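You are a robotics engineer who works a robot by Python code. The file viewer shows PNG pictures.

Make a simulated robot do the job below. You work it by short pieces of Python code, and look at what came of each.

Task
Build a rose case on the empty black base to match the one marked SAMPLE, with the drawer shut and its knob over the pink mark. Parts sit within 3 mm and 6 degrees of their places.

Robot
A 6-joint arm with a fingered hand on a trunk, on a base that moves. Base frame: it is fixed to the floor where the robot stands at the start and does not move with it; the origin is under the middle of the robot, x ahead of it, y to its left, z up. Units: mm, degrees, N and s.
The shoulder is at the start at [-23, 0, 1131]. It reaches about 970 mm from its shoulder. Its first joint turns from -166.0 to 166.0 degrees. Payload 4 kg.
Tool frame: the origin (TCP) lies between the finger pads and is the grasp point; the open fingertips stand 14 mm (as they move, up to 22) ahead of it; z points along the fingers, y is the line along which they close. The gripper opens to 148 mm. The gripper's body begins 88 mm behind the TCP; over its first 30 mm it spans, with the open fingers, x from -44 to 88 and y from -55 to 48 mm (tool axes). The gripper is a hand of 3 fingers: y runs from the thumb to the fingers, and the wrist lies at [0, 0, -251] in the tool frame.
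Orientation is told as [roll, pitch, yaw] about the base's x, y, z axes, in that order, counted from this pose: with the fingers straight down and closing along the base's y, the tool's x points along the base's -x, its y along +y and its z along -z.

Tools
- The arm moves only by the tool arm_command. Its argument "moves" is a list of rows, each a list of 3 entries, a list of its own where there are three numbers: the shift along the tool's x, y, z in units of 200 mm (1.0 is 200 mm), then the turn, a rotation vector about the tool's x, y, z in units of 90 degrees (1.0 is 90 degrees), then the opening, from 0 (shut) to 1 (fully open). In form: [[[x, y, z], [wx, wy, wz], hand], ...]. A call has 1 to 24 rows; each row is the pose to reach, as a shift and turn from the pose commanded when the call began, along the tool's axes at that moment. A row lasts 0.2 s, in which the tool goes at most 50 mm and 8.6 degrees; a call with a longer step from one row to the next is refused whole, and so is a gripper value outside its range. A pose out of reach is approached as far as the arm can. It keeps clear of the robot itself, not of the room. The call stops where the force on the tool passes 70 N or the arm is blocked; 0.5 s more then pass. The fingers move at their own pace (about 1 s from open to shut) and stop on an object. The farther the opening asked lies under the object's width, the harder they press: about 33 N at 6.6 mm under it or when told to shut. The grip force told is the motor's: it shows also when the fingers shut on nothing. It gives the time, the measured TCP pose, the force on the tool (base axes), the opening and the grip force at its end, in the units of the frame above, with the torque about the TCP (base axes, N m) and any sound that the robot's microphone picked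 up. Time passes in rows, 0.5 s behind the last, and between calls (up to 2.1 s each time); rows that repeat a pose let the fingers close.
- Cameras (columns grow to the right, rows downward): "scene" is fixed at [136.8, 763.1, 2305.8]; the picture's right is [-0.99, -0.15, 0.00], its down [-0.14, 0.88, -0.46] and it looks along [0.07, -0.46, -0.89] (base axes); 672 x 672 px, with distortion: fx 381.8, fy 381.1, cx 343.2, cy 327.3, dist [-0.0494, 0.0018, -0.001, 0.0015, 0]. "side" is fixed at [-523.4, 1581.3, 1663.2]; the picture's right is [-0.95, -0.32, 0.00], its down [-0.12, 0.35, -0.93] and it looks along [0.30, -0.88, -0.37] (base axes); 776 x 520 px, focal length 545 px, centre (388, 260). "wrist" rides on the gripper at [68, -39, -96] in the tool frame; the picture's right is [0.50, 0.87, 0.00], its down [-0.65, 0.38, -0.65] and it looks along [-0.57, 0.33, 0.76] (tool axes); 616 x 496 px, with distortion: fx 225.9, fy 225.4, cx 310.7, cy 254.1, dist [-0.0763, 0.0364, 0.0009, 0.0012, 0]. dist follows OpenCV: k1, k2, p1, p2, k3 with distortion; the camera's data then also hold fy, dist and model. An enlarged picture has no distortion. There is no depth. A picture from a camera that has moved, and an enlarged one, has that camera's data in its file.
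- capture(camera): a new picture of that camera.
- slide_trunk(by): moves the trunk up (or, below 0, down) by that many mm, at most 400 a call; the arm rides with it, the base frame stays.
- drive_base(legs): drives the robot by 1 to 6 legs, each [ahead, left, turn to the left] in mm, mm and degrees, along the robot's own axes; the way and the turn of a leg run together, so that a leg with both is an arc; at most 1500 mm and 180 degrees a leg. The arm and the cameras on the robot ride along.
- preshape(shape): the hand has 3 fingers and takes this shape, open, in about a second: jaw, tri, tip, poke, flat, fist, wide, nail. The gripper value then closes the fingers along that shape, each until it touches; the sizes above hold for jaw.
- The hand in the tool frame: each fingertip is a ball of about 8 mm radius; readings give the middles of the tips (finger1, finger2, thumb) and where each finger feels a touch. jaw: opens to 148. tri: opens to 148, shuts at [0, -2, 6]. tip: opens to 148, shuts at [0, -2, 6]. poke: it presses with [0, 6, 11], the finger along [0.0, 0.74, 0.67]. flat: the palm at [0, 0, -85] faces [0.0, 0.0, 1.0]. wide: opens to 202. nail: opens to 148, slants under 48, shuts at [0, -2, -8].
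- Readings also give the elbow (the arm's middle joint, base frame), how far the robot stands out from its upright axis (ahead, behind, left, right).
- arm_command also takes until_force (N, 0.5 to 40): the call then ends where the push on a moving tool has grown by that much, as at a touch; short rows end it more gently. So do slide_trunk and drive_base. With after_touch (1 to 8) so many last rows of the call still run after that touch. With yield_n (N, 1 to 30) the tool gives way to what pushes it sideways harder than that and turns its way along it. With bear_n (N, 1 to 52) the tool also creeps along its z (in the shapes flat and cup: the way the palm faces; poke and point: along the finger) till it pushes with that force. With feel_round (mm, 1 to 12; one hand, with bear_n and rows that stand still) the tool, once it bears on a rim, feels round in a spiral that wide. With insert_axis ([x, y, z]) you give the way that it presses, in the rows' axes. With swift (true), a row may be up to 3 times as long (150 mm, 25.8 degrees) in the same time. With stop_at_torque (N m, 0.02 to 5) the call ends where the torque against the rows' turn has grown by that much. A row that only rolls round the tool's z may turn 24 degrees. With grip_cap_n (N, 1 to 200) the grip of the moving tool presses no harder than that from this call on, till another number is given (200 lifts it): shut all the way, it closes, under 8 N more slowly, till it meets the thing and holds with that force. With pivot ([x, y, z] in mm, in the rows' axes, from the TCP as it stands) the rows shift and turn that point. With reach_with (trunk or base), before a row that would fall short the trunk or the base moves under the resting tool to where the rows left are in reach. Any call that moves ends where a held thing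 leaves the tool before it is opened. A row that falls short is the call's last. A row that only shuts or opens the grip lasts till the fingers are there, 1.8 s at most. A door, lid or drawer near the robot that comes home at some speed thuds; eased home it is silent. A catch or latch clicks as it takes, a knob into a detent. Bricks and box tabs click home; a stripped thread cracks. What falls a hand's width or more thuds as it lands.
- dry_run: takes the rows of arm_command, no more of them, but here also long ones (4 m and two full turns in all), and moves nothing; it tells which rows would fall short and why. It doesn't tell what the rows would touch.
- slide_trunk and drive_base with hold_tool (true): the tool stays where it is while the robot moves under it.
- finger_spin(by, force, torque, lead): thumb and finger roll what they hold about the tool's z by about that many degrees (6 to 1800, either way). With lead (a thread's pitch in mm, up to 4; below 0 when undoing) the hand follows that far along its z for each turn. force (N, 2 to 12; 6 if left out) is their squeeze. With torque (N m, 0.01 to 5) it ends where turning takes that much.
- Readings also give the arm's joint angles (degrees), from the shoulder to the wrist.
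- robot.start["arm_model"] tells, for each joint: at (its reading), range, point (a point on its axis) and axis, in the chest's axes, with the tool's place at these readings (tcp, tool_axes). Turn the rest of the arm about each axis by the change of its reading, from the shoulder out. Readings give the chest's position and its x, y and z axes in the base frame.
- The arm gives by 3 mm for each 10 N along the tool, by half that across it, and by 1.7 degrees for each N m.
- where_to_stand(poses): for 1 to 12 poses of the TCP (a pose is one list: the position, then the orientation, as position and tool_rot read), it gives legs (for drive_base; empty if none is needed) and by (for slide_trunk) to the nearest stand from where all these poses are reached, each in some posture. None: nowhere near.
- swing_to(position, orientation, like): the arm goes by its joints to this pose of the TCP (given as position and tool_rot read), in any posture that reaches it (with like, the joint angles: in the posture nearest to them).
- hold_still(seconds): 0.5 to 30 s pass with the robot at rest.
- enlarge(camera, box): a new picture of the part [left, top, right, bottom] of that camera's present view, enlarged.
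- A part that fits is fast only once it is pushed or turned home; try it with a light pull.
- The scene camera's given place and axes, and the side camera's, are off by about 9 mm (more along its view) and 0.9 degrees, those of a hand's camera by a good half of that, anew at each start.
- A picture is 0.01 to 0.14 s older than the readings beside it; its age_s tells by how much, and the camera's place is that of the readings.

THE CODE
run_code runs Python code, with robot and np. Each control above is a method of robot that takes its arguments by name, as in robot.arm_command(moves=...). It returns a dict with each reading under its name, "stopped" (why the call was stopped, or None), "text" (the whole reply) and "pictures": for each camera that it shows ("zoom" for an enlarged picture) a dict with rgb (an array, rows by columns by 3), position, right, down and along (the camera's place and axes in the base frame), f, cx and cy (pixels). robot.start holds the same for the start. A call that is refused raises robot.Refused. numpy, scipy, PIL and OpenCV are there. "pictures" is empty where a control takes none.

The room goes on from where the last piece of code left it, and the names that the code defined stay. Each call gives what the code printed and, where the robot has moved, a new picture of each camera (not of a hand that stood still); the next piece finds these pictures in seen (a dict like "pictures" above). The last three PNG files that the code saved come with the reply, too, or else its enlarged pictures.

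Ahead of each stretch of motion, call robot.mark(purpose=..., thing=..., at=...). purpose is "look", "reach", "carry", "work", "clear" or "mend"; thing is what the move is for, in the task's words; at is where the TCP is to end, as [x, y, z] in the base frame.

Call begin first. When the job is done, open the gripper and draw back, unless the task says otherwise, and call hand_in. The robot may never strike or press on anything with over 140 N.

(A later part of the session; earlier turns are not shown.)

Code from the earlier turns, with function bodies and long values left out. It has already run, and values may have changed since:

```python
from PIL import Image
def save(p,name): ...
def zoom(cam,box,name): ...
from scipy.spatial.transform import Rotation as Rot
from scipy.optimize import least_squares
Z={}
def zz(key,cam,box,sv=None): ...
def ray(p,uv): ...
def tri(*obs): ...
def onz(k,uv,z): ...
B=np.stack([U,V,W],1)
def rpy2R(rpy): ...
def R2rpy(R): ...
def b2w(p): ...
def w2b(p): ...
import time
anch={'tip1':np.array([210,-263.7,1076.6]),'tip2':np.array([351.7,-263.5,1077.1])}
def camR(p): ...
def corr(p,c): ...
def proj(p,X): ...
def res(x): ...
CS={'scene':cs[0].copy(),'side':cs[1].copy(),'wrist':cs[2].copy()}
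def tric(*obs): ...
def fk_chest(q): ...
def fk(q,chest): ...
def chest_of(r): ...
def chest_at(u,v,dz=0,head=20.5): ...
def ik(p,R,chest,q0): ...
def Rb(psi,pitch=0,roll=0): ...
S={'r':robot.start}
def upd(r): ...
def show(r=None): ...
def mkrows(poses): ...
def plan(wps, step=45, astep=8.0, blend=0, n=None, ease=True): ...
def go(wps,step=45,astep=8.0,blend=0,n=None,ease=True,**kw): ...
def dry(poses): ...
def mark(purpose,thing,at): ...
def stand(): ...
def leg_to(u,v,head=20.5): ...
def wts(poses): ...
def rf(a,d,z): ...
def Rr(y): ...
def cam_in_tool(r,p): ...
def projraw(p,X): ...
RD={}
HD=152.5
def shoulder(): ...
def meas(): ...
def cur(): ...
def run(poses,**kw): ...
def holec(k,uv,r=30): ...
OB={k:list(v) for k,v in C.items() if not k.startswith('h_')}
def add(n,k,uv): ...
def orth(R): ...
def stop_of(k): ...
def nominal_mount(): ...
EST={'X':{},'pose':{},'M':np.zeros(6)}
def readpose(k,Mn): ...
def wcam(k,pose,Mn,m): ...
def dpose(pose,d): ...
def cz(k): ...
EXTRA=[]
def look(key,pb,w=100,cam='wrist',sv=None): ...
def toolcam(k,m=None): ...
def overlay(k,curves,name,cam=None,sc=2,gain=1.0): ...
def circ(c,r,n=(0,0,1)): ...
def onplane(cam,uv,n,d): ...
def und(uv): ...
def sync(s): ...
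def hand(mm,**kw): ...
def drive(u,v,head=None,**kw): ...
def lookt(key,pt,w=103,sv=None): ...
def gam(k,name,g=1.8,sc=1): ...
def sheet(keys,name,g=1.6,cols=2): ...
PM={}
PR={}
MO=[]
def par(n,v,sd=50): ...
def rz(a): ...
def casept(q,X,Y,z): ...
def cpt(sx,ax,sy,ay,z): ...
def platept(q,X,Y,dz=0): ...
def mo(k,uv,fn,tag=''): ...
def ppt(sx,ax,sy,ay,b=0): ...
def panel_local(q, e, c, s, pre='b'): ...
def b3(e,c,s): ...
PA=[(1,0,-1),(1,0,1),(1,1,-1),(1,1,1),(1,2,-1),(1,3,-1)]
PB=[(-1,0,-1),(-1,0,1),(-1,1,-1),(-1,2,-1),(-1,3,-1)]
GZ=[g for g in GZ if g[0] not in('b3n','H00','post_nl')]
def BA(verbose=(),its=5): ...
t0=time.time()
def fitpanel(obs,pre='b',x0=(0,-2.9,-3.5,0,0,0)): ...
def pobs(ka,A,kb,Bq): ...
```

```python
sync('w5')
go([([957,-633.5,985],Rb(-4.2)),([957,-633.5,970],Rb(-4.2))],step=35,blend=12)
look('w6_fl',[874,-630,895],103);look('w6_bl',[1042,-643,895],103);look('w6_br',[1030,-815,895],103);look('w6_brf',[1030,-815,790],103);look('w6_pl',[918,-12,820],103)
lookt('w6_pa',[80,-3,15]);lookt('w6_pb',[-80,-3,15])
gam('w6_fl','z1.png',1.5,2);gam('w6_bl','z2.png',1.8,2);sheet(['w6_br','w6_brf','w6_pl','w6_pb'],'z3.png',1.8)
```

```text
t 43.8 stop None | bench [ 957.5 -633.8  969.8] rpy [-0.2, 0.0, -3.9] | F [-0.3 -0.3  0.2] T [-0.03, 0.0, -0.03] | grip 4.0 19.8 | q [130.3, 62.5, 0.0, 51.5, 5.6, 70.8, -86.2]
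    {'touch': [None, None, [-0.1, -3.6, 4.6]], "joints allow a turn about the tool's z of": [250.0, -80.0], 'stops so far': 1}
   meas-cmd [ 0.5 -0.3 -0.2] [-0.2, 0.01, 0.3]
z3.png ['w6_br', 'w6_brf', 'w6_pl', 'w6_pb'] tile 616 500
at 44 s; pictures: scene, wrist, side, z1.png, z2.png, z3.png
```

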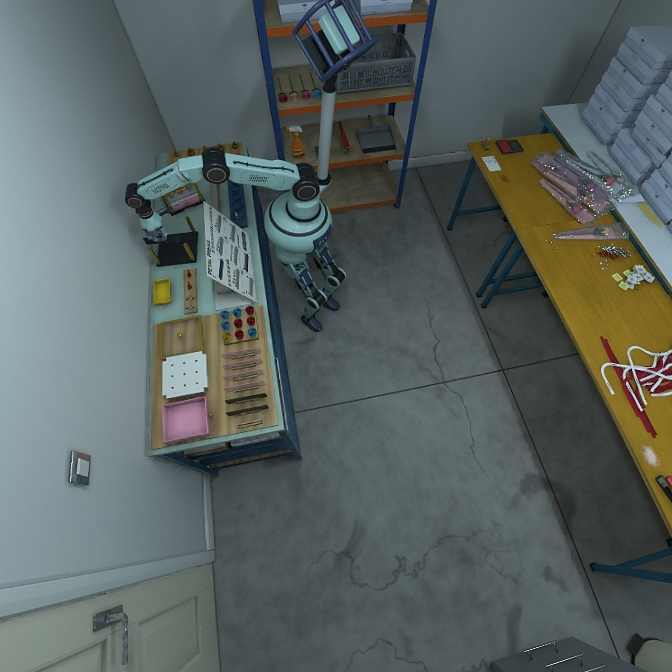

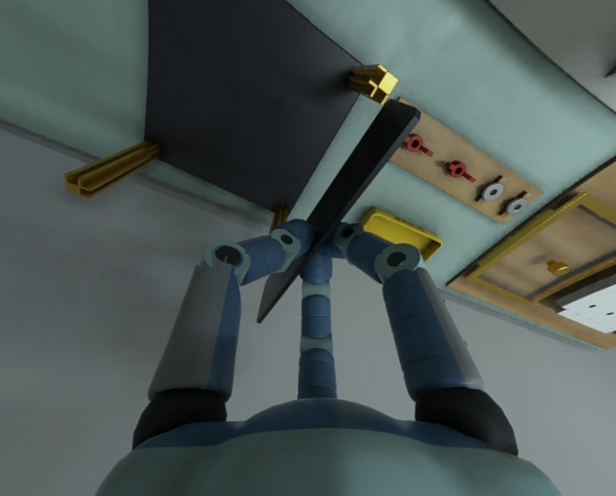

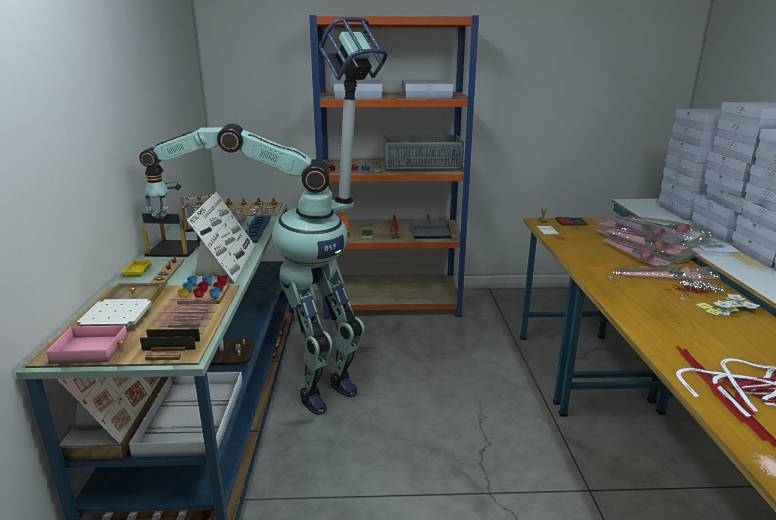

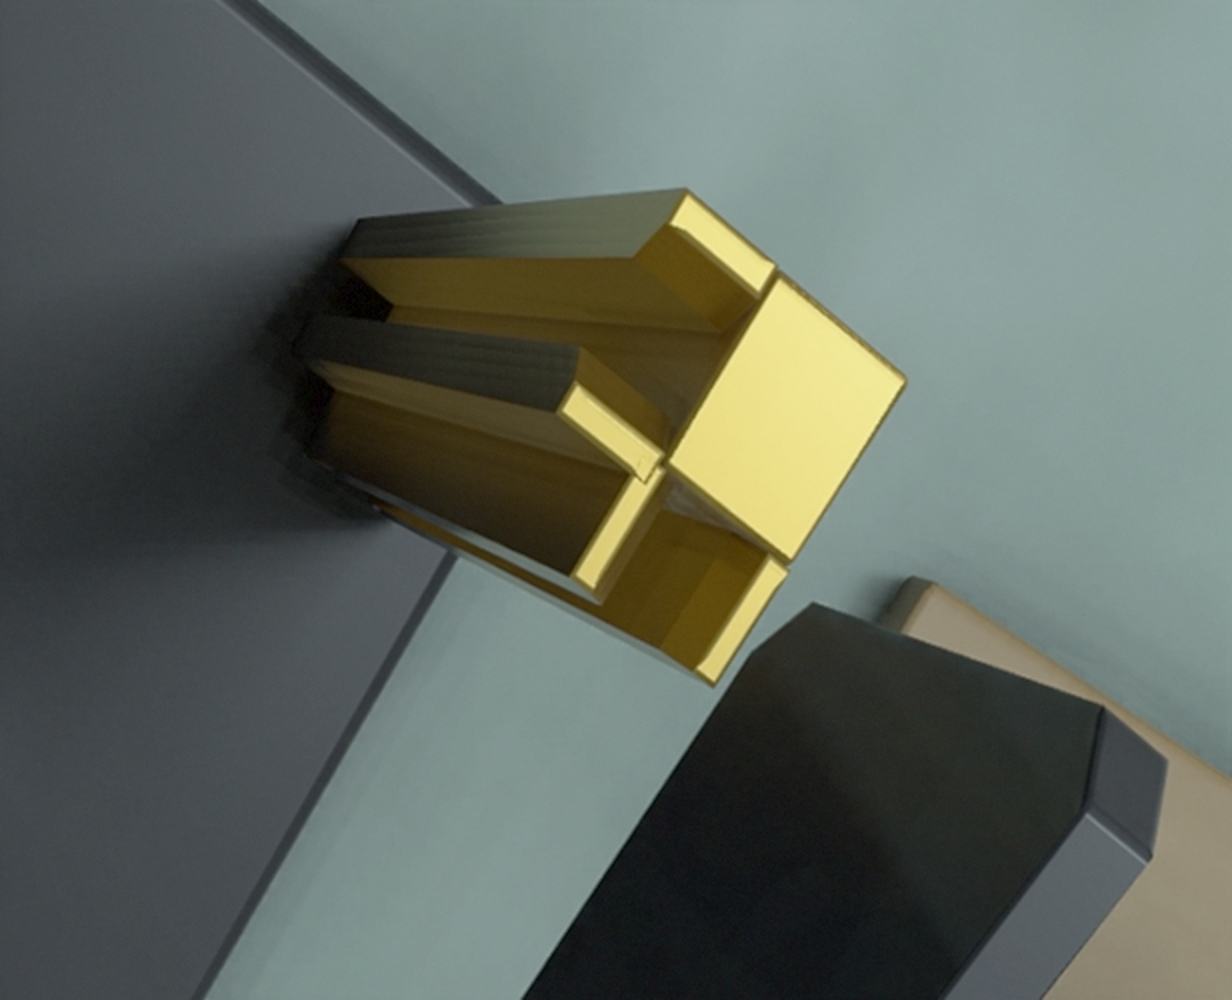

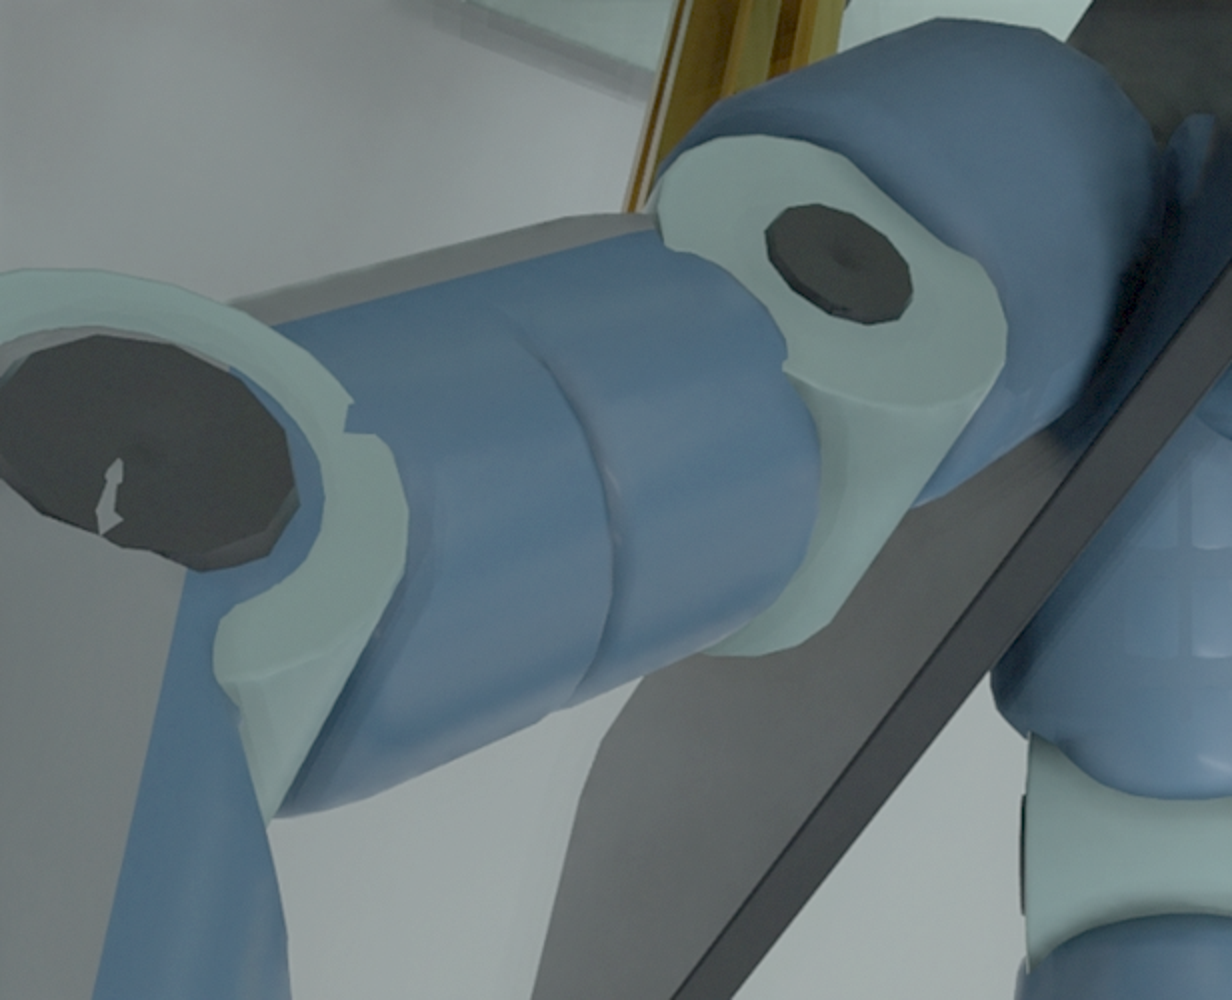

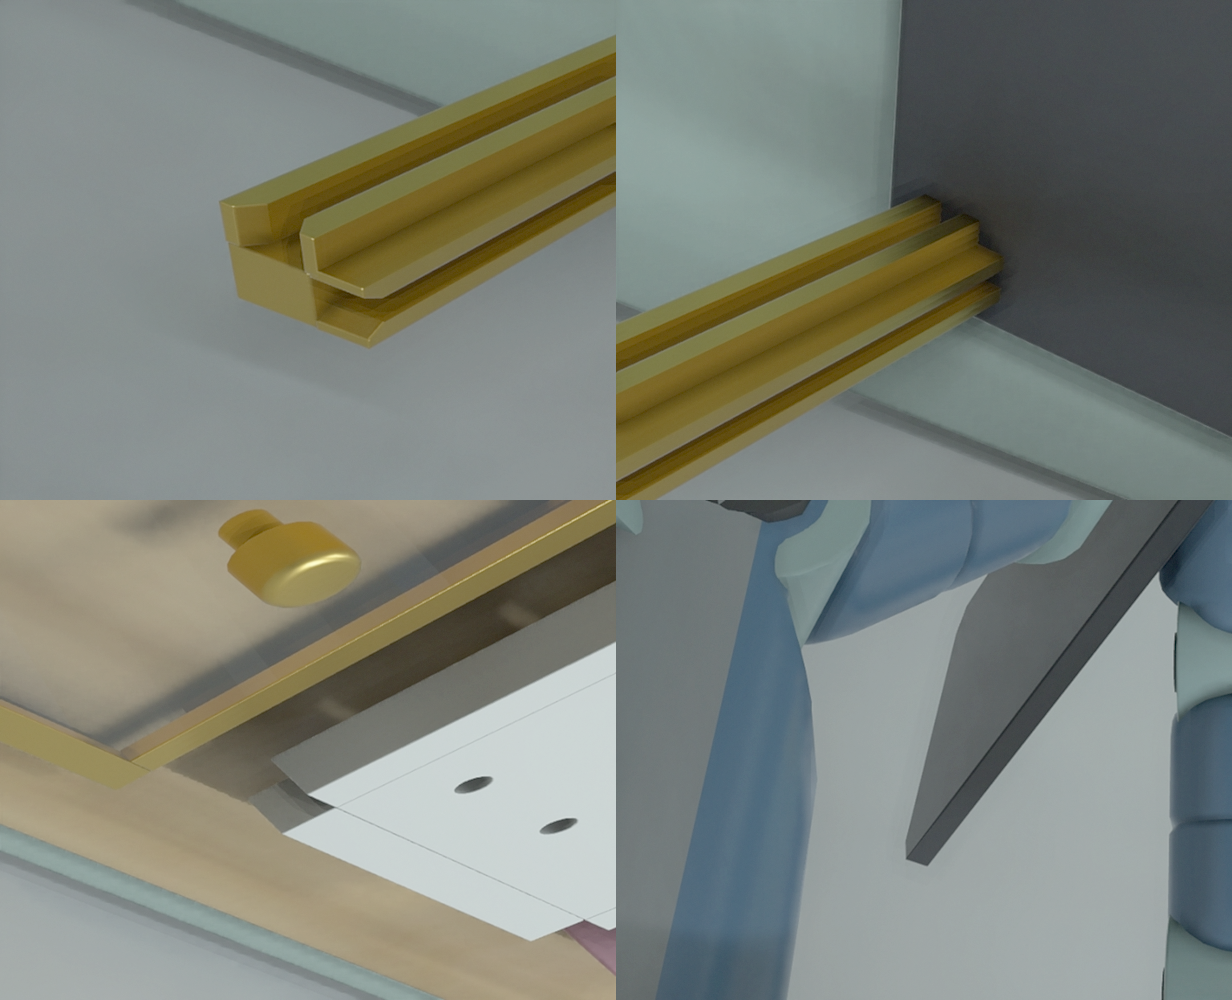

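```python
MO[:]=[m for m in MO if m[3] not in('FRf','BRf') and not(m[0]=='w5_fl' and m[1][0] in(253,274,299)) and not(m[0]=='w5_br' and m[1][0]==262) and not(m[0]=='w3_b' and m[1][1]==319)]
for n,v in dict(ai=81,g1=84,g2=88,t1=82,t2=90,zc=898,bcz=3,ab=98).items(): par(n,v)
for ax,ay,z,uv in [('ao','ao','zt',(908,380)),('ao','ac','zt',(779,270)),('ao','af','zt',(686,187)),('ac','ac','zt',(666,463)),('ac','ao','zt',(791,566)),('af','ao','zt',(716,686)),('ai','af','zt',(557,410)),('af','ai','zt',(571,574)),('ao','af','zb',(358,219)),('ai','af','zb',(291,352)),('af','ai','zb',(305,455)),('g2','af','zc',(634,258)),('g1','af','zc',(582,347)),('t2','af','zt',(670,224)),('t1','af','zt',(577,381))]: mo('w6_fl',np.array(uv)/2-.25,cpt(-1,ax,1,ay,z),'FL')
mo('w5_fl',(253,257.5),cpt(-1,'ai',1,'af','zt'),'FL');mo('w5_fl',(274,313),cpt(-1,'af',1,'ai','zt'),'FL')
for k,ax,ay,uv in [('w6_br','af','ao',(219,202)),('w6_br','ao','ao',(238,297)),('w6_br','ao','af',(369,348)),('w6_br','af','ai',(312,237)),('w6_br','ai','af',(363,288)),('w5_br','af','ai',(260,257)),('w5_br','ai','af',(306,298))]: mo(k,uv,cpt(1,ax,-1,ay,'zt'),'BR')
mo('w6_pl',holec('w6_pl',(473,285),23),lambda q:platept(q,q['pp'],-q['pp']),'H');mo('w6_pl',holec('w6_pl',(558,326),23),lambda q:platept(q,q['pp'],0),'H')
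mo('w6_pl',(334,307),ppt(1,'phc',-1,'phc'),'PL');mo('w6_pl',(531,441),ppt(1,'pho',1,'phc'),'PL');mo('w6_pl',(282,334),ppt(1,'pho',-1,'phc'),'PL')
add('lidknob','w6_pl',(312,82))
def panel_local(q,e,c,s,pre='b'):
    L,H,T,ch,cz_=q[pre+'L'],q[pre+'H'],q[pre+'T'],q[pre+'c'],q[pre+'cz']
    return np.array([e*(L-ch if c in(0,3) else L),s*T/2,[0,cz_,H-cz_,H][c]])
def addheld(name,obs,pre='b',z0=-3.5):
    for s,v in zip('xyzabc',(0,-2.9,z0,0,0,0)): par(name+s,v,20)
    for k,uv,a in obs: HO.append((k,np.array(uv,float),name,a,pre))
HO=[]
def held_res(m,q):
    r=[];cams={}
    for k,uv,name,a,pre in HO:
        if k not in cams: cams[k]=toolcam(k,m)
        x=np.array([q[name+s] for s in 'xyzabc'])
        r.append((proj(cams[k],x[:3]+Rot.from_rotvec(np.radians(x[3:])).apply(panel_local(q,*a,pre)))[0]-uv)/1.3)
    return np.concatenate(r)
o4=pobs('w4_a',[(341,290),(372,313),(348,242),(378,267),(215,198),(186,223)],'w4_b',[(254,341),(274,347),None,(295,136),(306,104)])
o5=pobs('w5_pa',[(389,321),(420,347),(397,270),(429,297),(251,218),(220,243)],'w5_pb',[(284,358),(305,366),(285,342),(333,137),(345,105)])
o6=pobs('w6_fl',[(543,404),(576,430),(551,353),(583,380),(406,301),(375,326)],'w6_pb',[(290,358),(311,366),(291,342),None,None])
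addheld('h4',o4);addheld('h5',o5);addheld('h6',o6)
EXTRA[:]=[held_res]
BA(['all']);print(held_res(EST['M'],PM).reshape(-1,2)*1.3)
def postlines(sx,sy):
    q=PM;c=lambda a,b,z:casept(q,sx*q[a],sy*q[b],q[z]);L=[]
    for z in('zt','zb'): L.append([c(*ab,z) for ab in [('ao','ao'),('ao','af'),('g2','af'),('g2','ac'),('g1','ac'),('g1','af'),('ai','af'),('ai','ai'),('af','ai'),('af','g1'),('ac','g1'),('ac','g2'),('af','g2'),('af','ao'),('ao','ao')]])
    for ab in [('ao','ao'),('ao','af'),('af','ao')]: L.append([c(*ab,'zt'),c(*ab,'zb')])
    return L
PL=sum([postlines(a,b) for a in(-1,1) for b in(-1,1)],[])
overlay('w5_fr',PL,'z1.png',sc=1,gain=1.6);overlay('s_base',PL,'z2.png',sc=2,gain=1.3);overlay('w6_brf',PL,'z3.png',sc=1,gain=1.6)
```

```text
cost 65.1 n 185 M [5.41, -3.11, -2.7, 0.31, -0.35, 0.51] sd [1.29, 1.85, 1.76, 0.05, 0.05, 0.05]
w0 [ 156.8 -384.2 1083.4] [-0.03, -0.01, -20.51] d [0.25, -0.04, 0.32, 0.04, -0.06, -0.04]
w1 [ 603.1  179.1 1010.7] [0.01, -0.05, -4.69] d [0.13, 0.47, 0.36, 0.05, -0.01, 0.02]
w3 [673.4 246.  858. ] [0.0, 0.11, -0.02] d [-0.23, -0.41, -0.47, -0.03, 0.0, 0.08]
w4 [677.3 241.7 827.6] [0.0, 0.1, -0.07] d [-0.43, -0.02, 0.06, 0.01, -0.0, 0.01]
w5 [ 893.9 -578.6  999.3] [-0.28, -0.12, -3.58] d [0.01, -0.7, -0.13, -0.04, -0.0, -0.02]
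w6 [ 957.6 -633.9  969.7] [-0.27, 0.04, -4.07] d [0.17, 0.42, -0.04, -0.06, 0.07, -0.09]
cu 948.35(1.47), cv -718.53(1.98), cyaw -4.15(0.05), zt 904.03(2.04), zb 789.45(2.38), ao 91.03(0.50), ac 82.28(0.46), af 76.19(0.42), pu 914.29(1.41), pv -10.72(1.97), pyaw -0.26(0.06), pz 821.33(1.79), pt 13.41(0.12), phc 75.22(0.12), pho 90.96(0.14), pp 49.97(0.07), bL 80.78(0.28), bH 44.31(0.23), bT 2.88(0.05), bc 2.57(0.03), b3u 674.51(1.37), b3v 239.87(1.86), b3z 831.66(1.87), b3yaw -0.19(0.09), b3roll -0.03(0.20), ai 81.26(0.45), g1 84.09(0.48), g2 88.11(0.50), t1 82.65(0.47), t2 89.62(0.51), zc 901.10(2.13), bcz 4.17(0.09), ab 98.00(50.00), h4x 1.89(1.35), h4y -2.47(1.87), h4z -3.88(1.84), h4a -0.54(0.16), h4b -0.02(0.12), h4c -0.14(0.08), h5x 1.58(1.35), h5y -1.55(1.87), h5z -5.35(1.84), h5a -1.37(0.15), h5b 0.19(0.11), h5c 0.74(0.08), h6x 1.54(1.35), h6y -1.55(1.87), h6z -5.30(1.84), h6a -1.32(0.17), h6b 0.16(0.12), h6c 0.77(0.08)
   w0_a board_fr [62. 65.] [-0.9  4. ]
   s_hand tip1 [524. 605.] [-0.7 -4. ]
[[-0.1 -0.7]
 [-0.5  0.6]
 [ 0.1  0.3]
 [-0.  -0.4]
 [ 0.4  0.1]
 [ 0.2  0.1]
 [ 0.5  0.5]
 [ 0.3  0.4]
 [ 0.1 -2.4]
 [-1.   1.4]
 [-0.6 -0.4]
 [ 0.6  0.2]
 [-0.1  0.2]
 [-0.7 -0.2]
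 [ 1.1 -0.3]
 [-0.1  0.5]
 [ 0.8  1.4]
 [ 0.9  0.2]
 [-0.8 -1. ]
 [-0.2 -1.3]
 [-0.9  0.7]
 [ 0.1 -0.4]
 [-0.7  0.2]
 [ 0.5  0.3]
 [-0.  -0.1]
 [ 0.7 -0.4]
 [-0.6  0.4]
 [ 0.6  1.2]
 [ 0.6 -0. ]
 [-1.1 -1.2]]
at 44 s; pictures: z1.png, z2.png, z3.png
```

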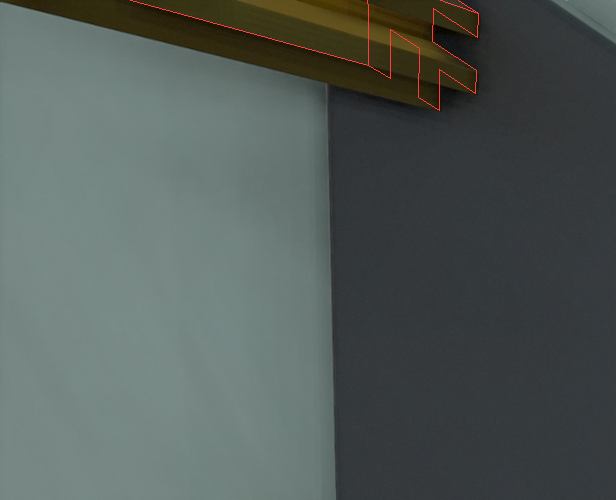

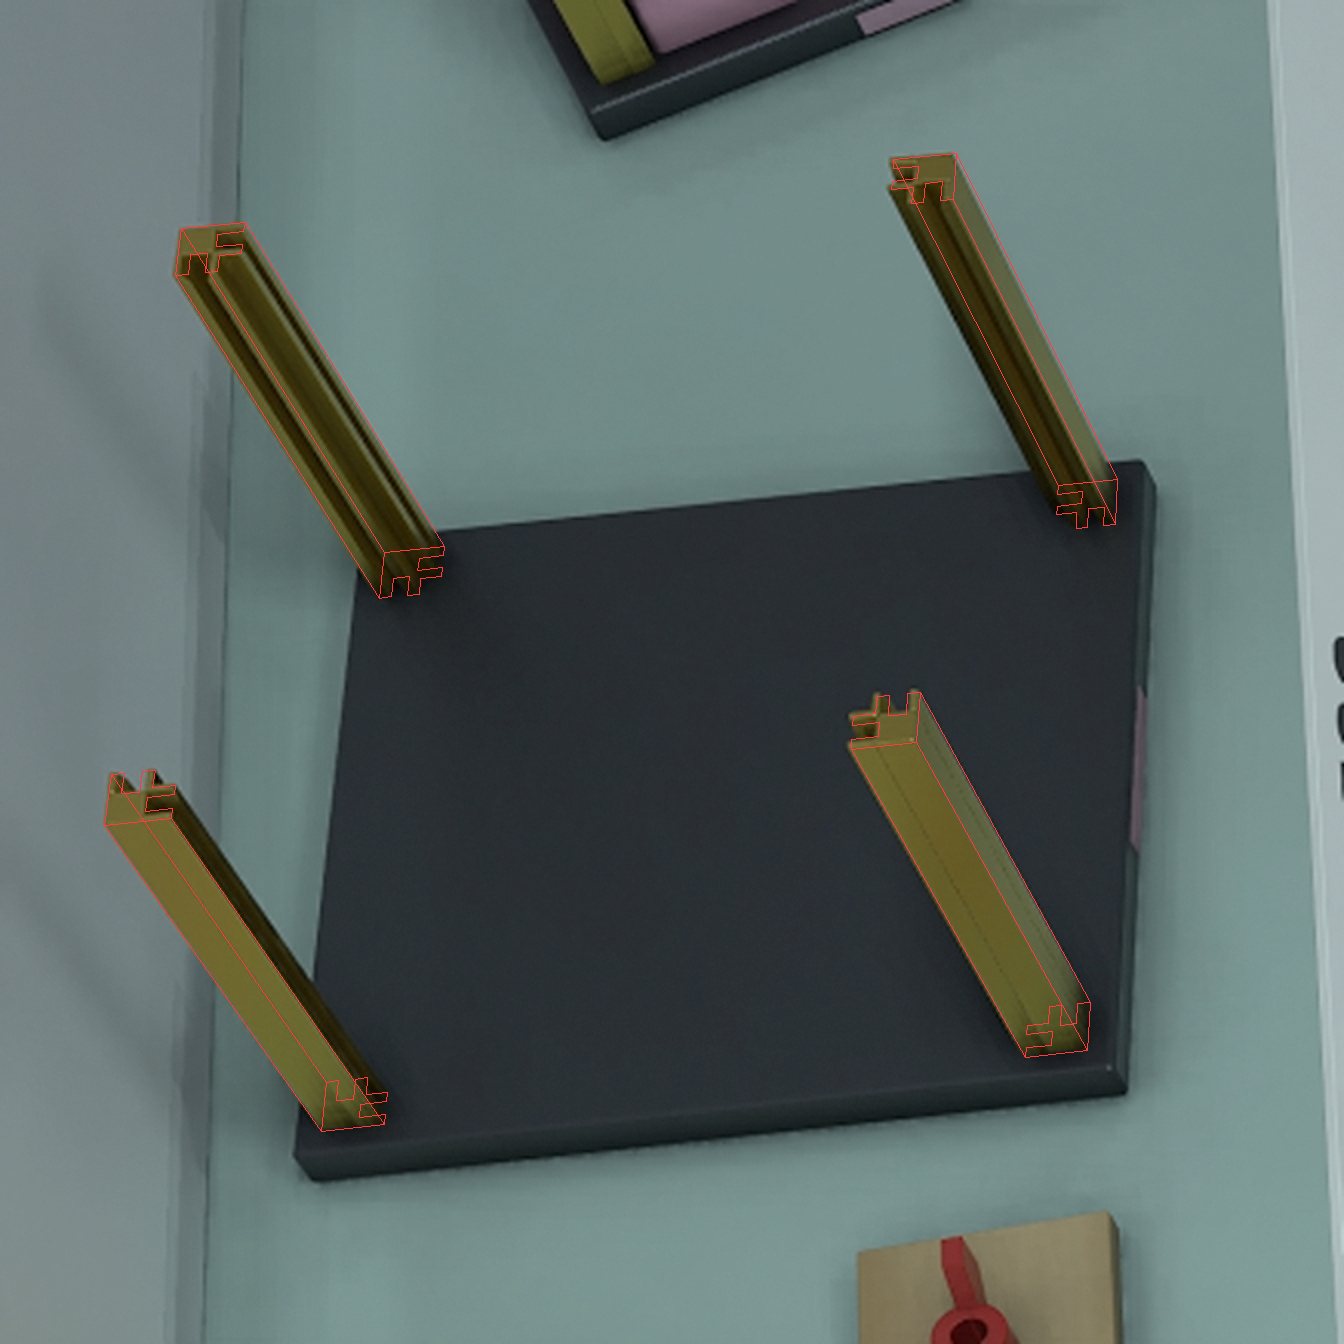

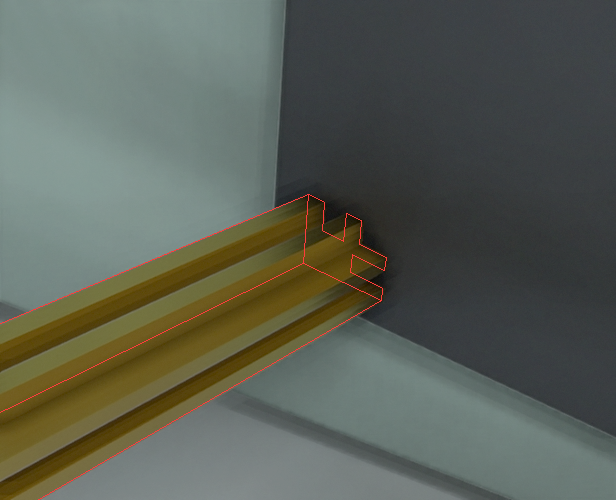

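```python
mo('w5_fr',(440,111),cpt(-1,'af',-1,'g2','zb'),'x');MO.pop()
mo('w6_brf',(307,194),cpt(1,'af',-1,'ao','zb'),'BRf')
for uv,sx,sy in [((181,228),1,-1),((955,154),-1,-1),((106,825),1,1),((916,742),-1,1)]: mo('s_base',np.array(uv)/2-.25,cpt(sx,'ao',sy,'ao','zt'),'SB')
def toolfor(ptop,Rpanel,h):
    h=np.array(h,float);R=Rpanel@Rot.from_rotvec(np.radians(h[3:])).as_matrix().T
    return w2b(ptop-R@h[:3]),R
def held(n): return [PM[n+s] for s in 'xyzabc']
sync('w6');h=held('h6');gc=(PM['g1']+PM['g2'])/2
def slot(X,Y,ztop,psi,h): return toolfor(casept(PM,X,Y,ztop),Rb(PM['cyaw']+psi),h)
a=slot(0,gc,PM['zt']+PM['bH']+5,0,h);b=slot(0,gc,PM['zt']+PM['bH']-14,0,h);c=slot(0,gc,PM['zb']+PM['bH']-2,0,h);print(a[0],c[0])
mark('carry','black panel',c[0])
go([a],step=8)
r=go([b],step=5,ease=False,until_force=4)
```

```text
[ 956.2 -631.3  948. ] [ 956.2 -631.3  826.4]
t 44.9 stop None | bench [ 954.8 -632.2  948.4] rpy [-0.8, -0.5, -3.6] | F [ 0.2  0.2 -0.1] T [-0.02, 0.02, -0.01] | grip 4.0 20.1 | q [129.7, 63.0, 0.0, 54.1, 5.1, 67.2, -86.1]
    {'touch': [None, None, [0.4, -3.3, 4.6]], "joints allow a turn about the tool's z of": [250.0, -80.0], 'stops so far': 1}
   meas-cmd [-1.4 -0.9  0.4] [0.5, -0.38, -0.22]
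t 46.6 stop stopped in row 4: the force on the tool changed by as much as was asked; the commanded pose now lies on the row's line, as far along as the tool got | bench [ 955.2 -631.6  931.4] rpy [-0.8, -0.6, -3.6] | F [-2.8  0.1  1.3] T [0.01, -0.07, 0.0] | grip 4.1 20.3 | q [129.5, 63.7, 0.0, 55.5, 5.2, 65.0, -86.2]
    {'touch': [None, None, [-0.2, -4.2, 5.1]], "joints allow a turn about the tool's z of": [250.0, -80.0], 'stops so far': 1, 'stopped in row 4': "the force on the tool changed by as much as was asked; the commanded pose now lies on the row's line, as far along as the tool got"}
at 47 s; pictures: scene, wrist, side
```

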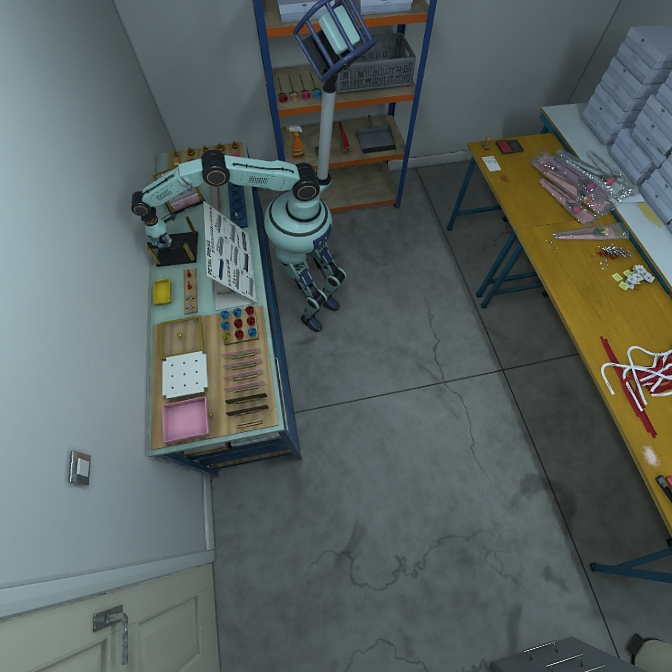

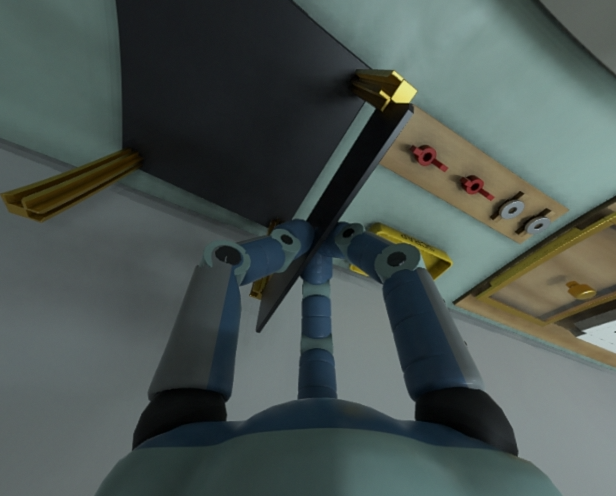

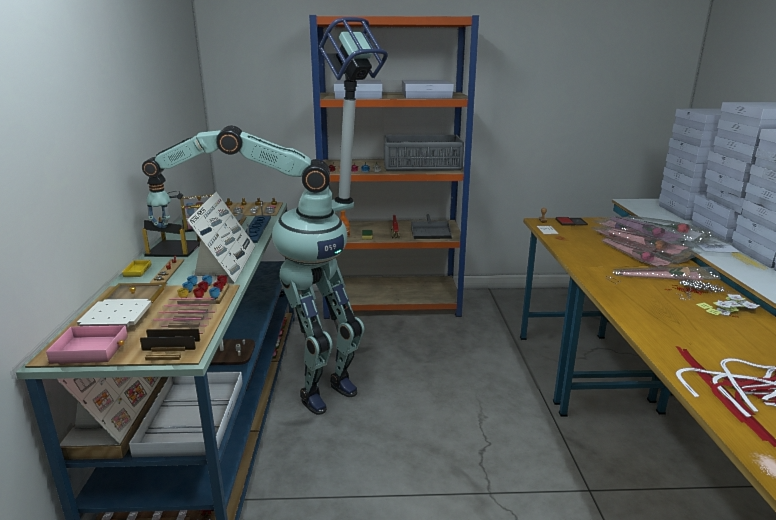

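```python
look('w7_fl',[868,-627,900],103);lookt('w7_pb',[-80,-3,20]);look('w7_br',[1030,-815,895],103);look('w7_brf',[1030,-815,790],103)
look('d_7',[1035,-639,905],50,'side');look('s_7',[1035,-639,905],45,'scene')
gam('w7_fl','z1.png',1.6,2);gam('w7_pb','z2.png',1.8,2);sheet(['w7_br','d_7','w7_brf','s_7'],'z3.png',1.6)
```

```text
z3.png ['w7_br', 'd_7', 'w7_brf', 's_7'] tile 776 672
at 47 s; pictures: z1.png, z2.png, z3.png
```

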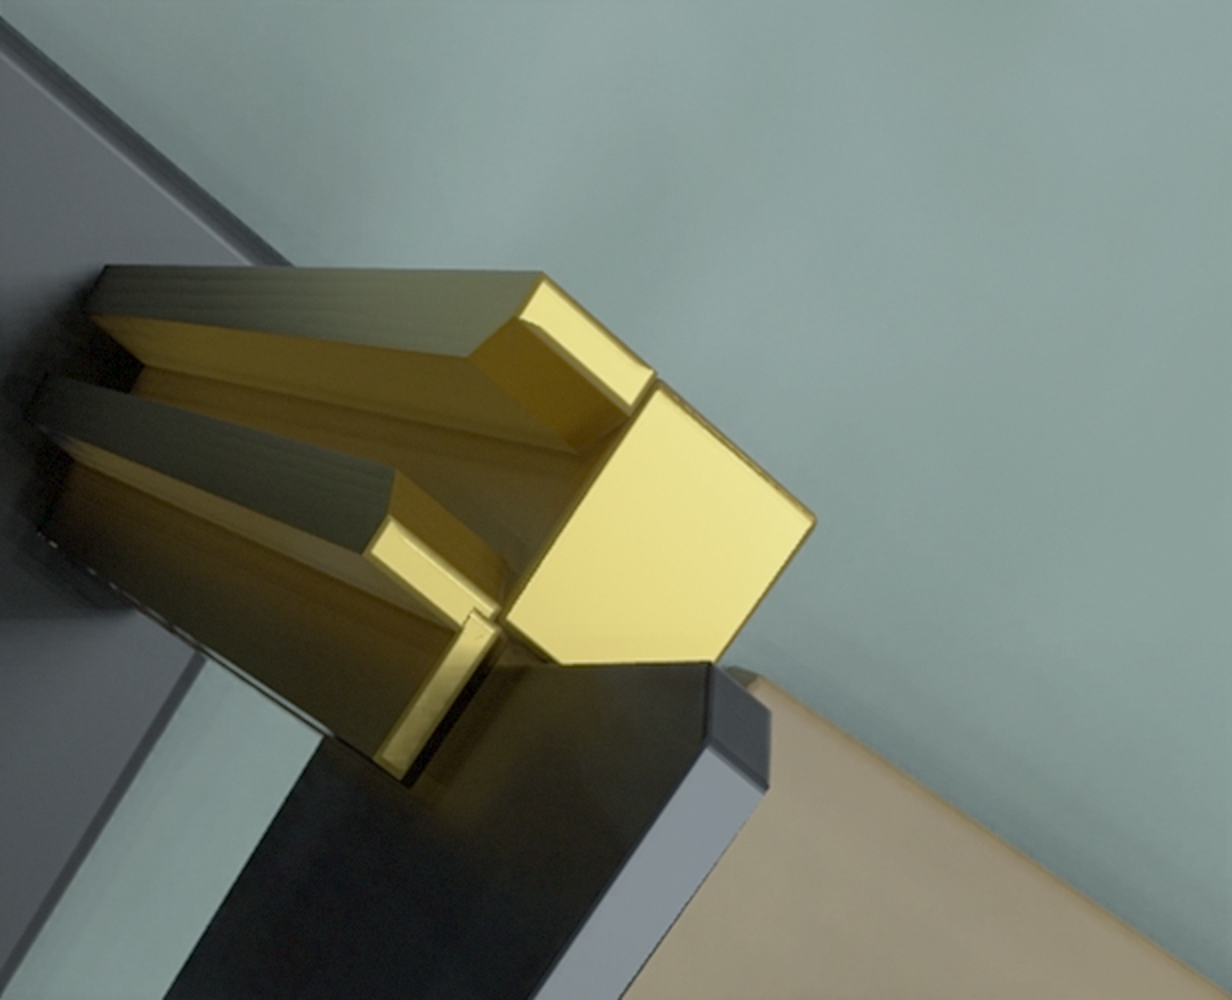

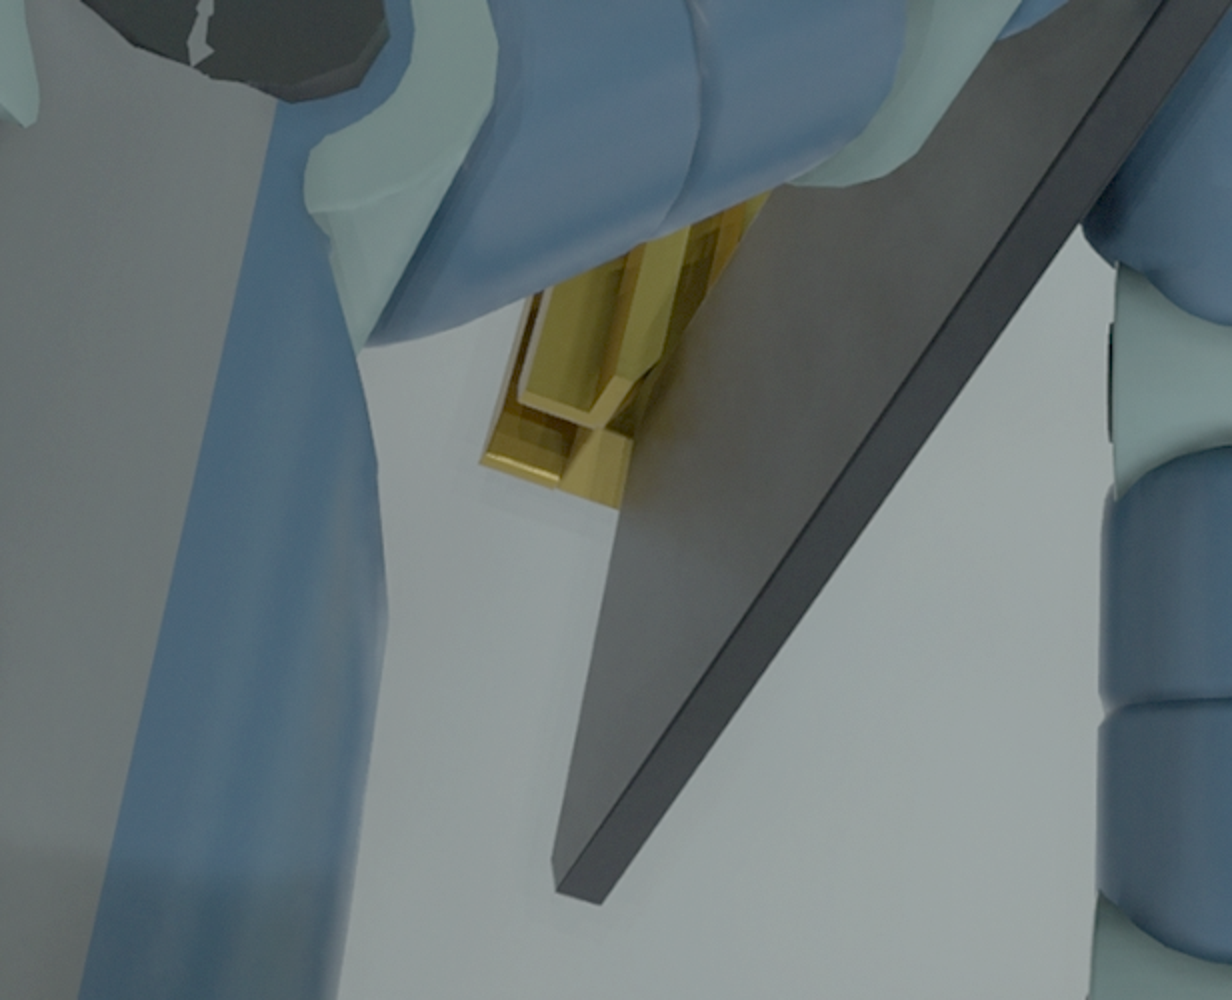

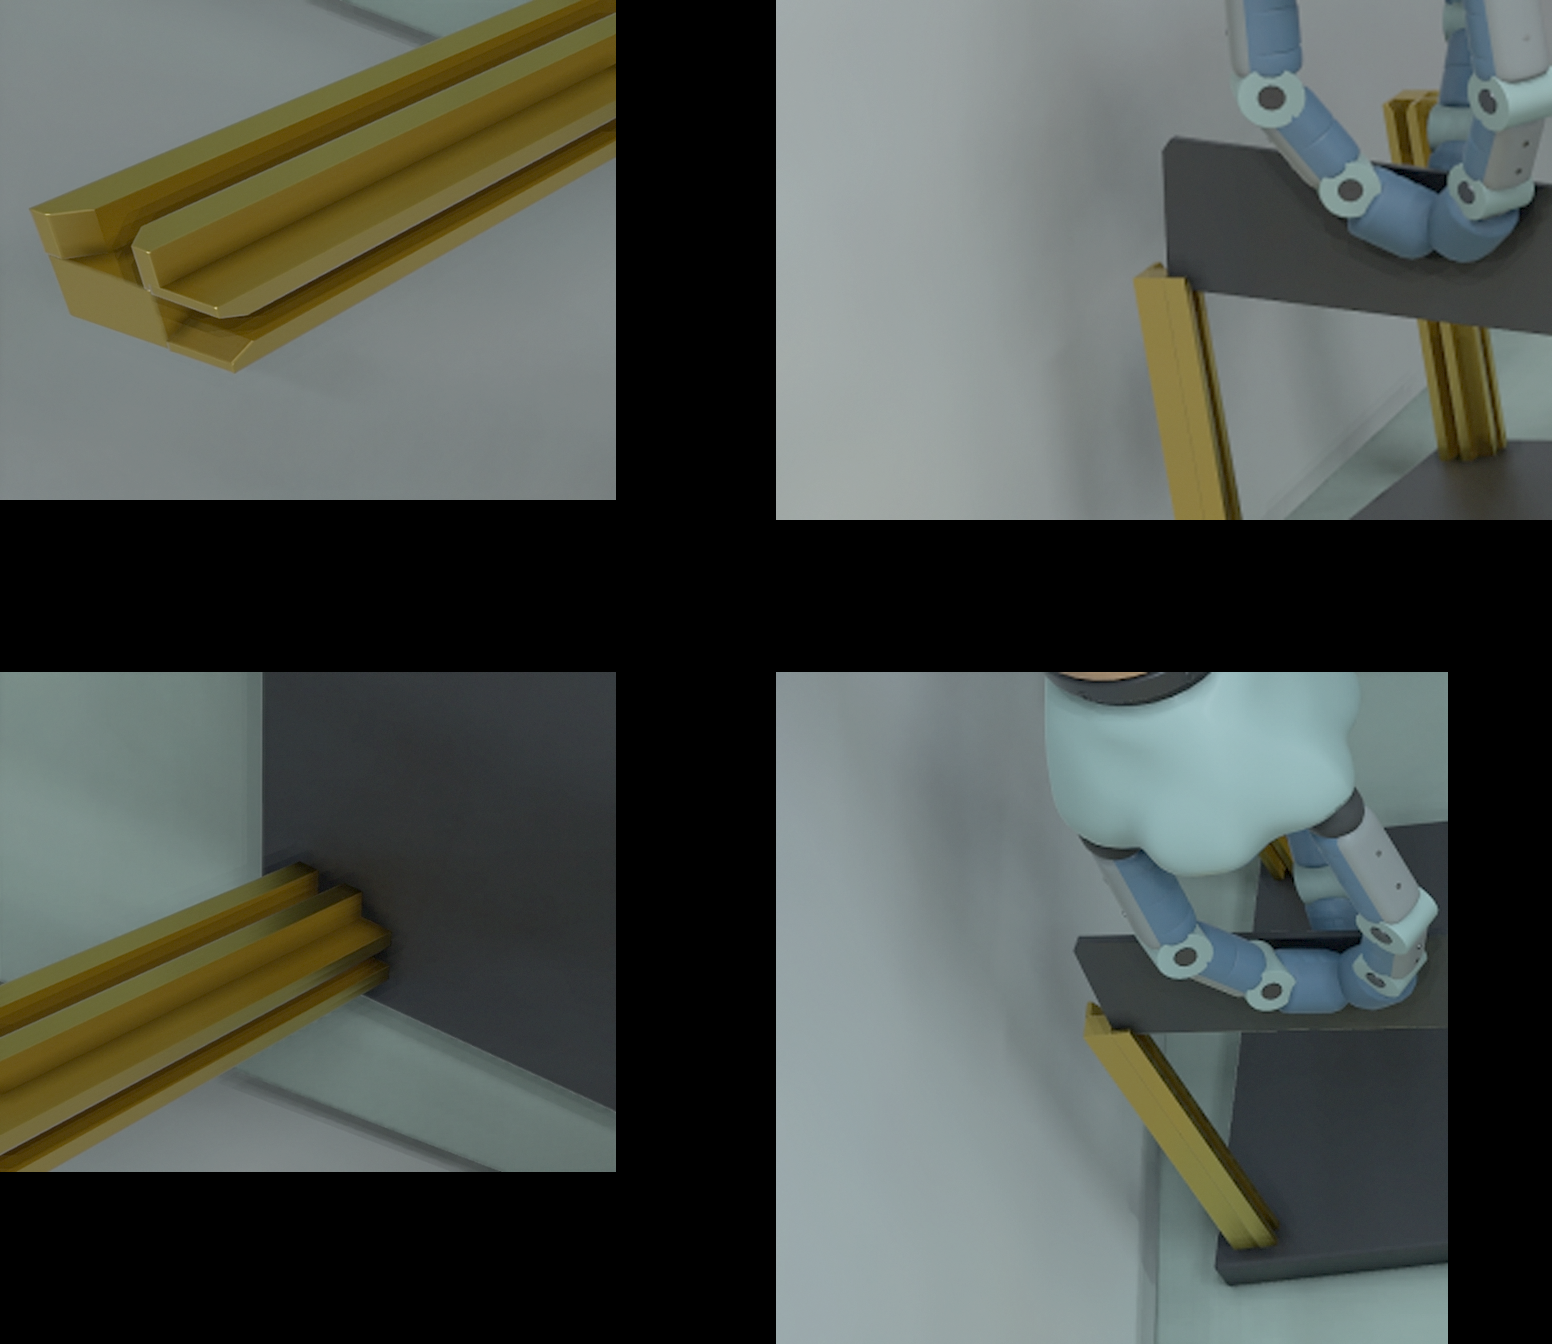

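```python
h2=lambda uv:np.array(uv)/2-.25
for ax,ay,z,uv in [('ao','ao','zt',(817,519)),('ao','ac','zt',(658,377)),('ao','af','zt',(541,272)),('ac','ac','zt',(499,620)),('ai','af','zt',(363,550)),('af','ai','zt',(374,760)),('ao','af','zb',(106,266)),('g2','af','zc',(469,356)),('g1','af','zc',(397,468))]: mo('w7_fl',h2(uv),cpt(-1,ax,1,ay,z),'FL')
for ax,ay,uv in [('ao','af',(479,462)),('ai','af',(517,402)),('af','ai',(615,377))]: mo('w7_pb',h2(uv),cpt(1,ax,1,ay,'zt'),'BL')
for ax,ay,uv in [('af','ao',(30,209)),('ao','ao',(70,314)),('ao','af',(234,373)),('af','ai',(148,252)),('ai','af',(217,307))]: mo('w7_br',uv,cpt(1,ax,-1,ay,'zt'),'BR')
mo('w7_brf',(302,190),cpt(1,'af',-1,'ao','zb'),'BRf')
def pobs(ka,A,kb,Bq): return [(ka,uv,a) for uv,a in zip(A,PA) if uv is not None]+[(kb,uv,a) for uv,a in zip(Bq,PB) if uv is not None]
o7=pobs('w7_fl',[h2(x) for x in[(709,741),(767,792),(711,661),(770,712)]],'w7_pb',[h2(x) for x in[(557,891),(600,904),(551,860)]])
addheld('h7',o7);PR['h7a']=(-1.0,0.7);BA(['BL'])
def incase(Xw): return (rz(-PM['cyaw'])@(w2b(Xw)-[PM['cu'],PM['cv'],0]))
def panel_in_case(s,h,pre='b'):
    p,R=EST['pose'][s];h=np.array(h);Rp=Rot.from_rotvec(np.radians(h[3:])).as_matrix()
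    for e in(1,-1):
        print(' end',e,[np.round(incase(p+R@(h[:3]+Rp@panel_local(PM,e,c,0,pre))),1).tolist() for c in(1,2,3)])
panel_in_case('w7',held('h7'));panel_in_case('w6',held('h6'))
```

```text
cost 78.2 n 208 M [5.21, -2.58, -2.6, 0.32, -0.35, 0.46] sd [1.23, 1.76, 1.72, 0.04, 0.04, 0.05]
w6 [ 957.9 -634.   970. ] [-0.25, 0.03, -4.09] d [0.56, 0.44, 0.25, -0.04, 0.07, -0.11]
w7 [ 954.1 -631.5  931. ] [-0.86, -0.56, -3.5] d [-0.93, 0.01, -0.6, -0.08, -0.02, 0.08]
cu 948.95(1.30), cv -718.17(1.84), cyaw -4.14(0.04), zt 904.40(1.76), zb 789.60(1.84), ao 90.96(0.22), ac 82.24(0.21), af 76.12(0.19), pu 914.79(1.33), pv -10.23(1.78), pyaw -0.23(0.05), pz 821.25(1.75), pt 13.42(0.12), phc 75.27(0.12), pho 91.02(0.13), pp 50.00(0.07), bL 80.86(0.26), bH 44.33(0.22), bT 2.87(0.04), bc 2.57(0.03), b3u 674.82(1.28), b3v 240.40(1.75), b3z 831.40(1.82), b3yaw -0.16(0.08), b3roll -0.07(0.20), ai 81.20(0.20), g1 84.05(0.22), g2 88.07(0.23), t1 82.60(0.23), t2 89.56(0.25), zc 901.68(1.79), bcz 4.15(0.08), ab 98.00(50.00), h4x 1.63(1.27), h4y -1.93(1.77), h4z -3.67(1.79), h4a -0.49(0.15), h4b -0.03(0.12), h4c -0.18(0.07), h5x 1.31(1.27), h5y -1.01(1.77), h5z -5.13(1.78), h5a -1.32(0.14), h5b 0.18(0.11), h5c 0.71(0.07), h6x 1.28(1.27), h6y -1.01(1.77), h6z -5.08(1.78), h6a -1.28(0.17), h6b 0.15(0.12), h6c 0.73(0.08), h7x 2.98(1.29), h7y -0.96(1.79), h7z -5.10(1.87), h7a -0.84(0.60), h7b -6.39(0.55), h7c 0.65(0.23)
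   w0_a board_fr [62. 65.] [-1.1  3.6]
   s_hand tip1 [524. 605.] [-0.7 -3.9]
   w7_pb BL [239.2 230.8] [-0.   1.3]
   w7_pb BL [258.2 200.8] [ 3.9 -5. ]
   w7_pb BL [307.2 188.2] [ 0.3 -0.2]
 end 1 [[-83.9, 85.9, 922.2], [-79.5, 85.9, 886.4], [-76.5, 85.9, 882.6]]
 end -1 [[76.6, 86.0, 941.7], [81.0, 86.0, 906.0], [79.0, 86.0, 901.5]]
 end 1 [[-79.3, 84.7, 971.2], [-79.4, 85.3, 935.2], [-76.8, 85.4, 931.0]]
 end -1 [[82.4, 82.7, 970.7], [82.3, 83.4, 934.7], [79.8, 83.5, 930.5]]
at 47 s; pictures: none, as the robot has not moved
```

```python
np.set_printoptions(precision=2)
ch=chest_of(RD['w6_fl'])
for nm,k in(('w5','w5_fl'),('w6','w6_fl'),('w7','w7_fl')):
    q=RD[k]['joint angles'];qq,e=ik(*EST['pose'][nm],ch,q);pf,Rf,_=fk(q,ch)
    print(nm,'read',q,'ik(true)-read',qq-q,'| fk-true',w2b(pf-EST['pose'][nm][0]),np.degrees(B.T@Rot.from_matrix(Rf@EST['pose'][nm][1].T).as_rotvec()),RD[k]['chest position'],RD[k]['chest axes'][0])
for nm,(pb,R) in{'cmd6':([957,-633.5,970],Rb(-4.2)),'a':a,'b':b}.items(): print(nm,ik(b2w(pb),R,ch,q)[0])
print(ik(b2w([a[0][0],a[0][1],931]),a[1],ch,q)[0])
np.set_printoptions(precision=1)
```

```text
w5 read [125.4, 48.9, 0.0, 71.8, 6.3, 63.5, -82.7] ik(true)-read [ 0.   -0.03  0.   -0.12 -0.01  0.23  0.07] | fk-true [ 0.2  -0.06 -0.95] [ 0.01 -0.09  0.05] [522.8, -532.3, 1135.4] [-0.8814, 0.4551, -0.1267]
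w6 read [130.3, 62.5, 0.0, 51.5, 5.6, 70.8, -86.2] ik(true)-read [ 0.06 -0.01  0.   -0.22 -0.02  0.29  0.07] | fk-true [-0.06  0.58 -1.49] [ 0.01 -0.05  0.1 ] [522.4, -533.3, 1134.3] [-0.8814, 0.4553, -0.1263]
w7 read [129.5, 63.7, 0.0, 55.5, 5.2, 65.0, -86.2] ik(true)-read [ 0.06 -0.19  0.    0.28 -0.05 -0.04 -0.05] | fk-true [ 0.89  0.93 -0.63] [ 0.04 -0.05  0.01] [522.1, -533.5, 1134.3] [-0.8813, 0.4553, -0.1266]
cmd6 [130.4   62.22   0.    51.82   5.84  70.77 -86.18]
a [129.55  63.27   0.    53.33   4.59  68.09 -85.93]
b [129.39  64.51   0.    54.06   4.67  66.11 -85.95]
[129.41  64.38   0.    54.     4.66  66.31 -85.95]
at 47 s; pictures: none, as the robot has not moved
```

```python
sync('w7');h=held('h7');gc=(PM['g1']+PM['g2'])/2
def slot2(X,Y,zbot,psi,h,pitch=0,roll=0,pre='b'):
    Rp=Rb(PM['cyaw']+psi,pitch,roll);return toolfor(casept(PM,X,Y,zbot)-Rp@[0,0,PM[pre+'H']],Rp,h)
a=slot2(0.3,gc,897,0,h,pitch=-3.4);b=slot2(0,gc,894,0,h)
print(a[0],R2rpy(B.T@a[1]),b[0],R2rpy(B.T@b[1]))
mark('mend','black panel',b[0])
r=go([a,b],step=3,astep=1.2,grip_cap_n=200)
look('w8_fl',[868,-627,900],103);lookt('w8_pb',[-80,-3,20]);look('w8_br',[1030,-815,895],103)
gam('w8_fl','z1.png',1.6,2);gam('w8_pb','z2.png',1.8,2);gam('w8_br','z3.png',1.8,1)
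```

```text
[ 955.6 -631.5  936. ] [-0.8  3.  -3.5] [ 957.6 -631.6  932.9] [-0.8  6.4 -3.5]
t 48.3 stop None | bench [ 958.9 -631.2  933.4] rpy [-0.8, 6.4, -3.6] | F [-0.6 -0.1 -0.1] T [0.03, 0.02, -0.03] | grip 3.8 33.1 | q [129.8, 72.9, 0.0, 36.7, 5.4, 81.6, -85.8]
    {'touch': [None, None, [0.6, -4.6, 5.0]], "joints allow a turn about the tool's z of": [250.0, -80.0], 'stops so far': 1}
   meas-cmd [1.3 0.4 0.5] [0.0, 0.01, -0.07]
at 48 s; pictures: scene, wrist, side, z1.png, z2.png, z3.png
```

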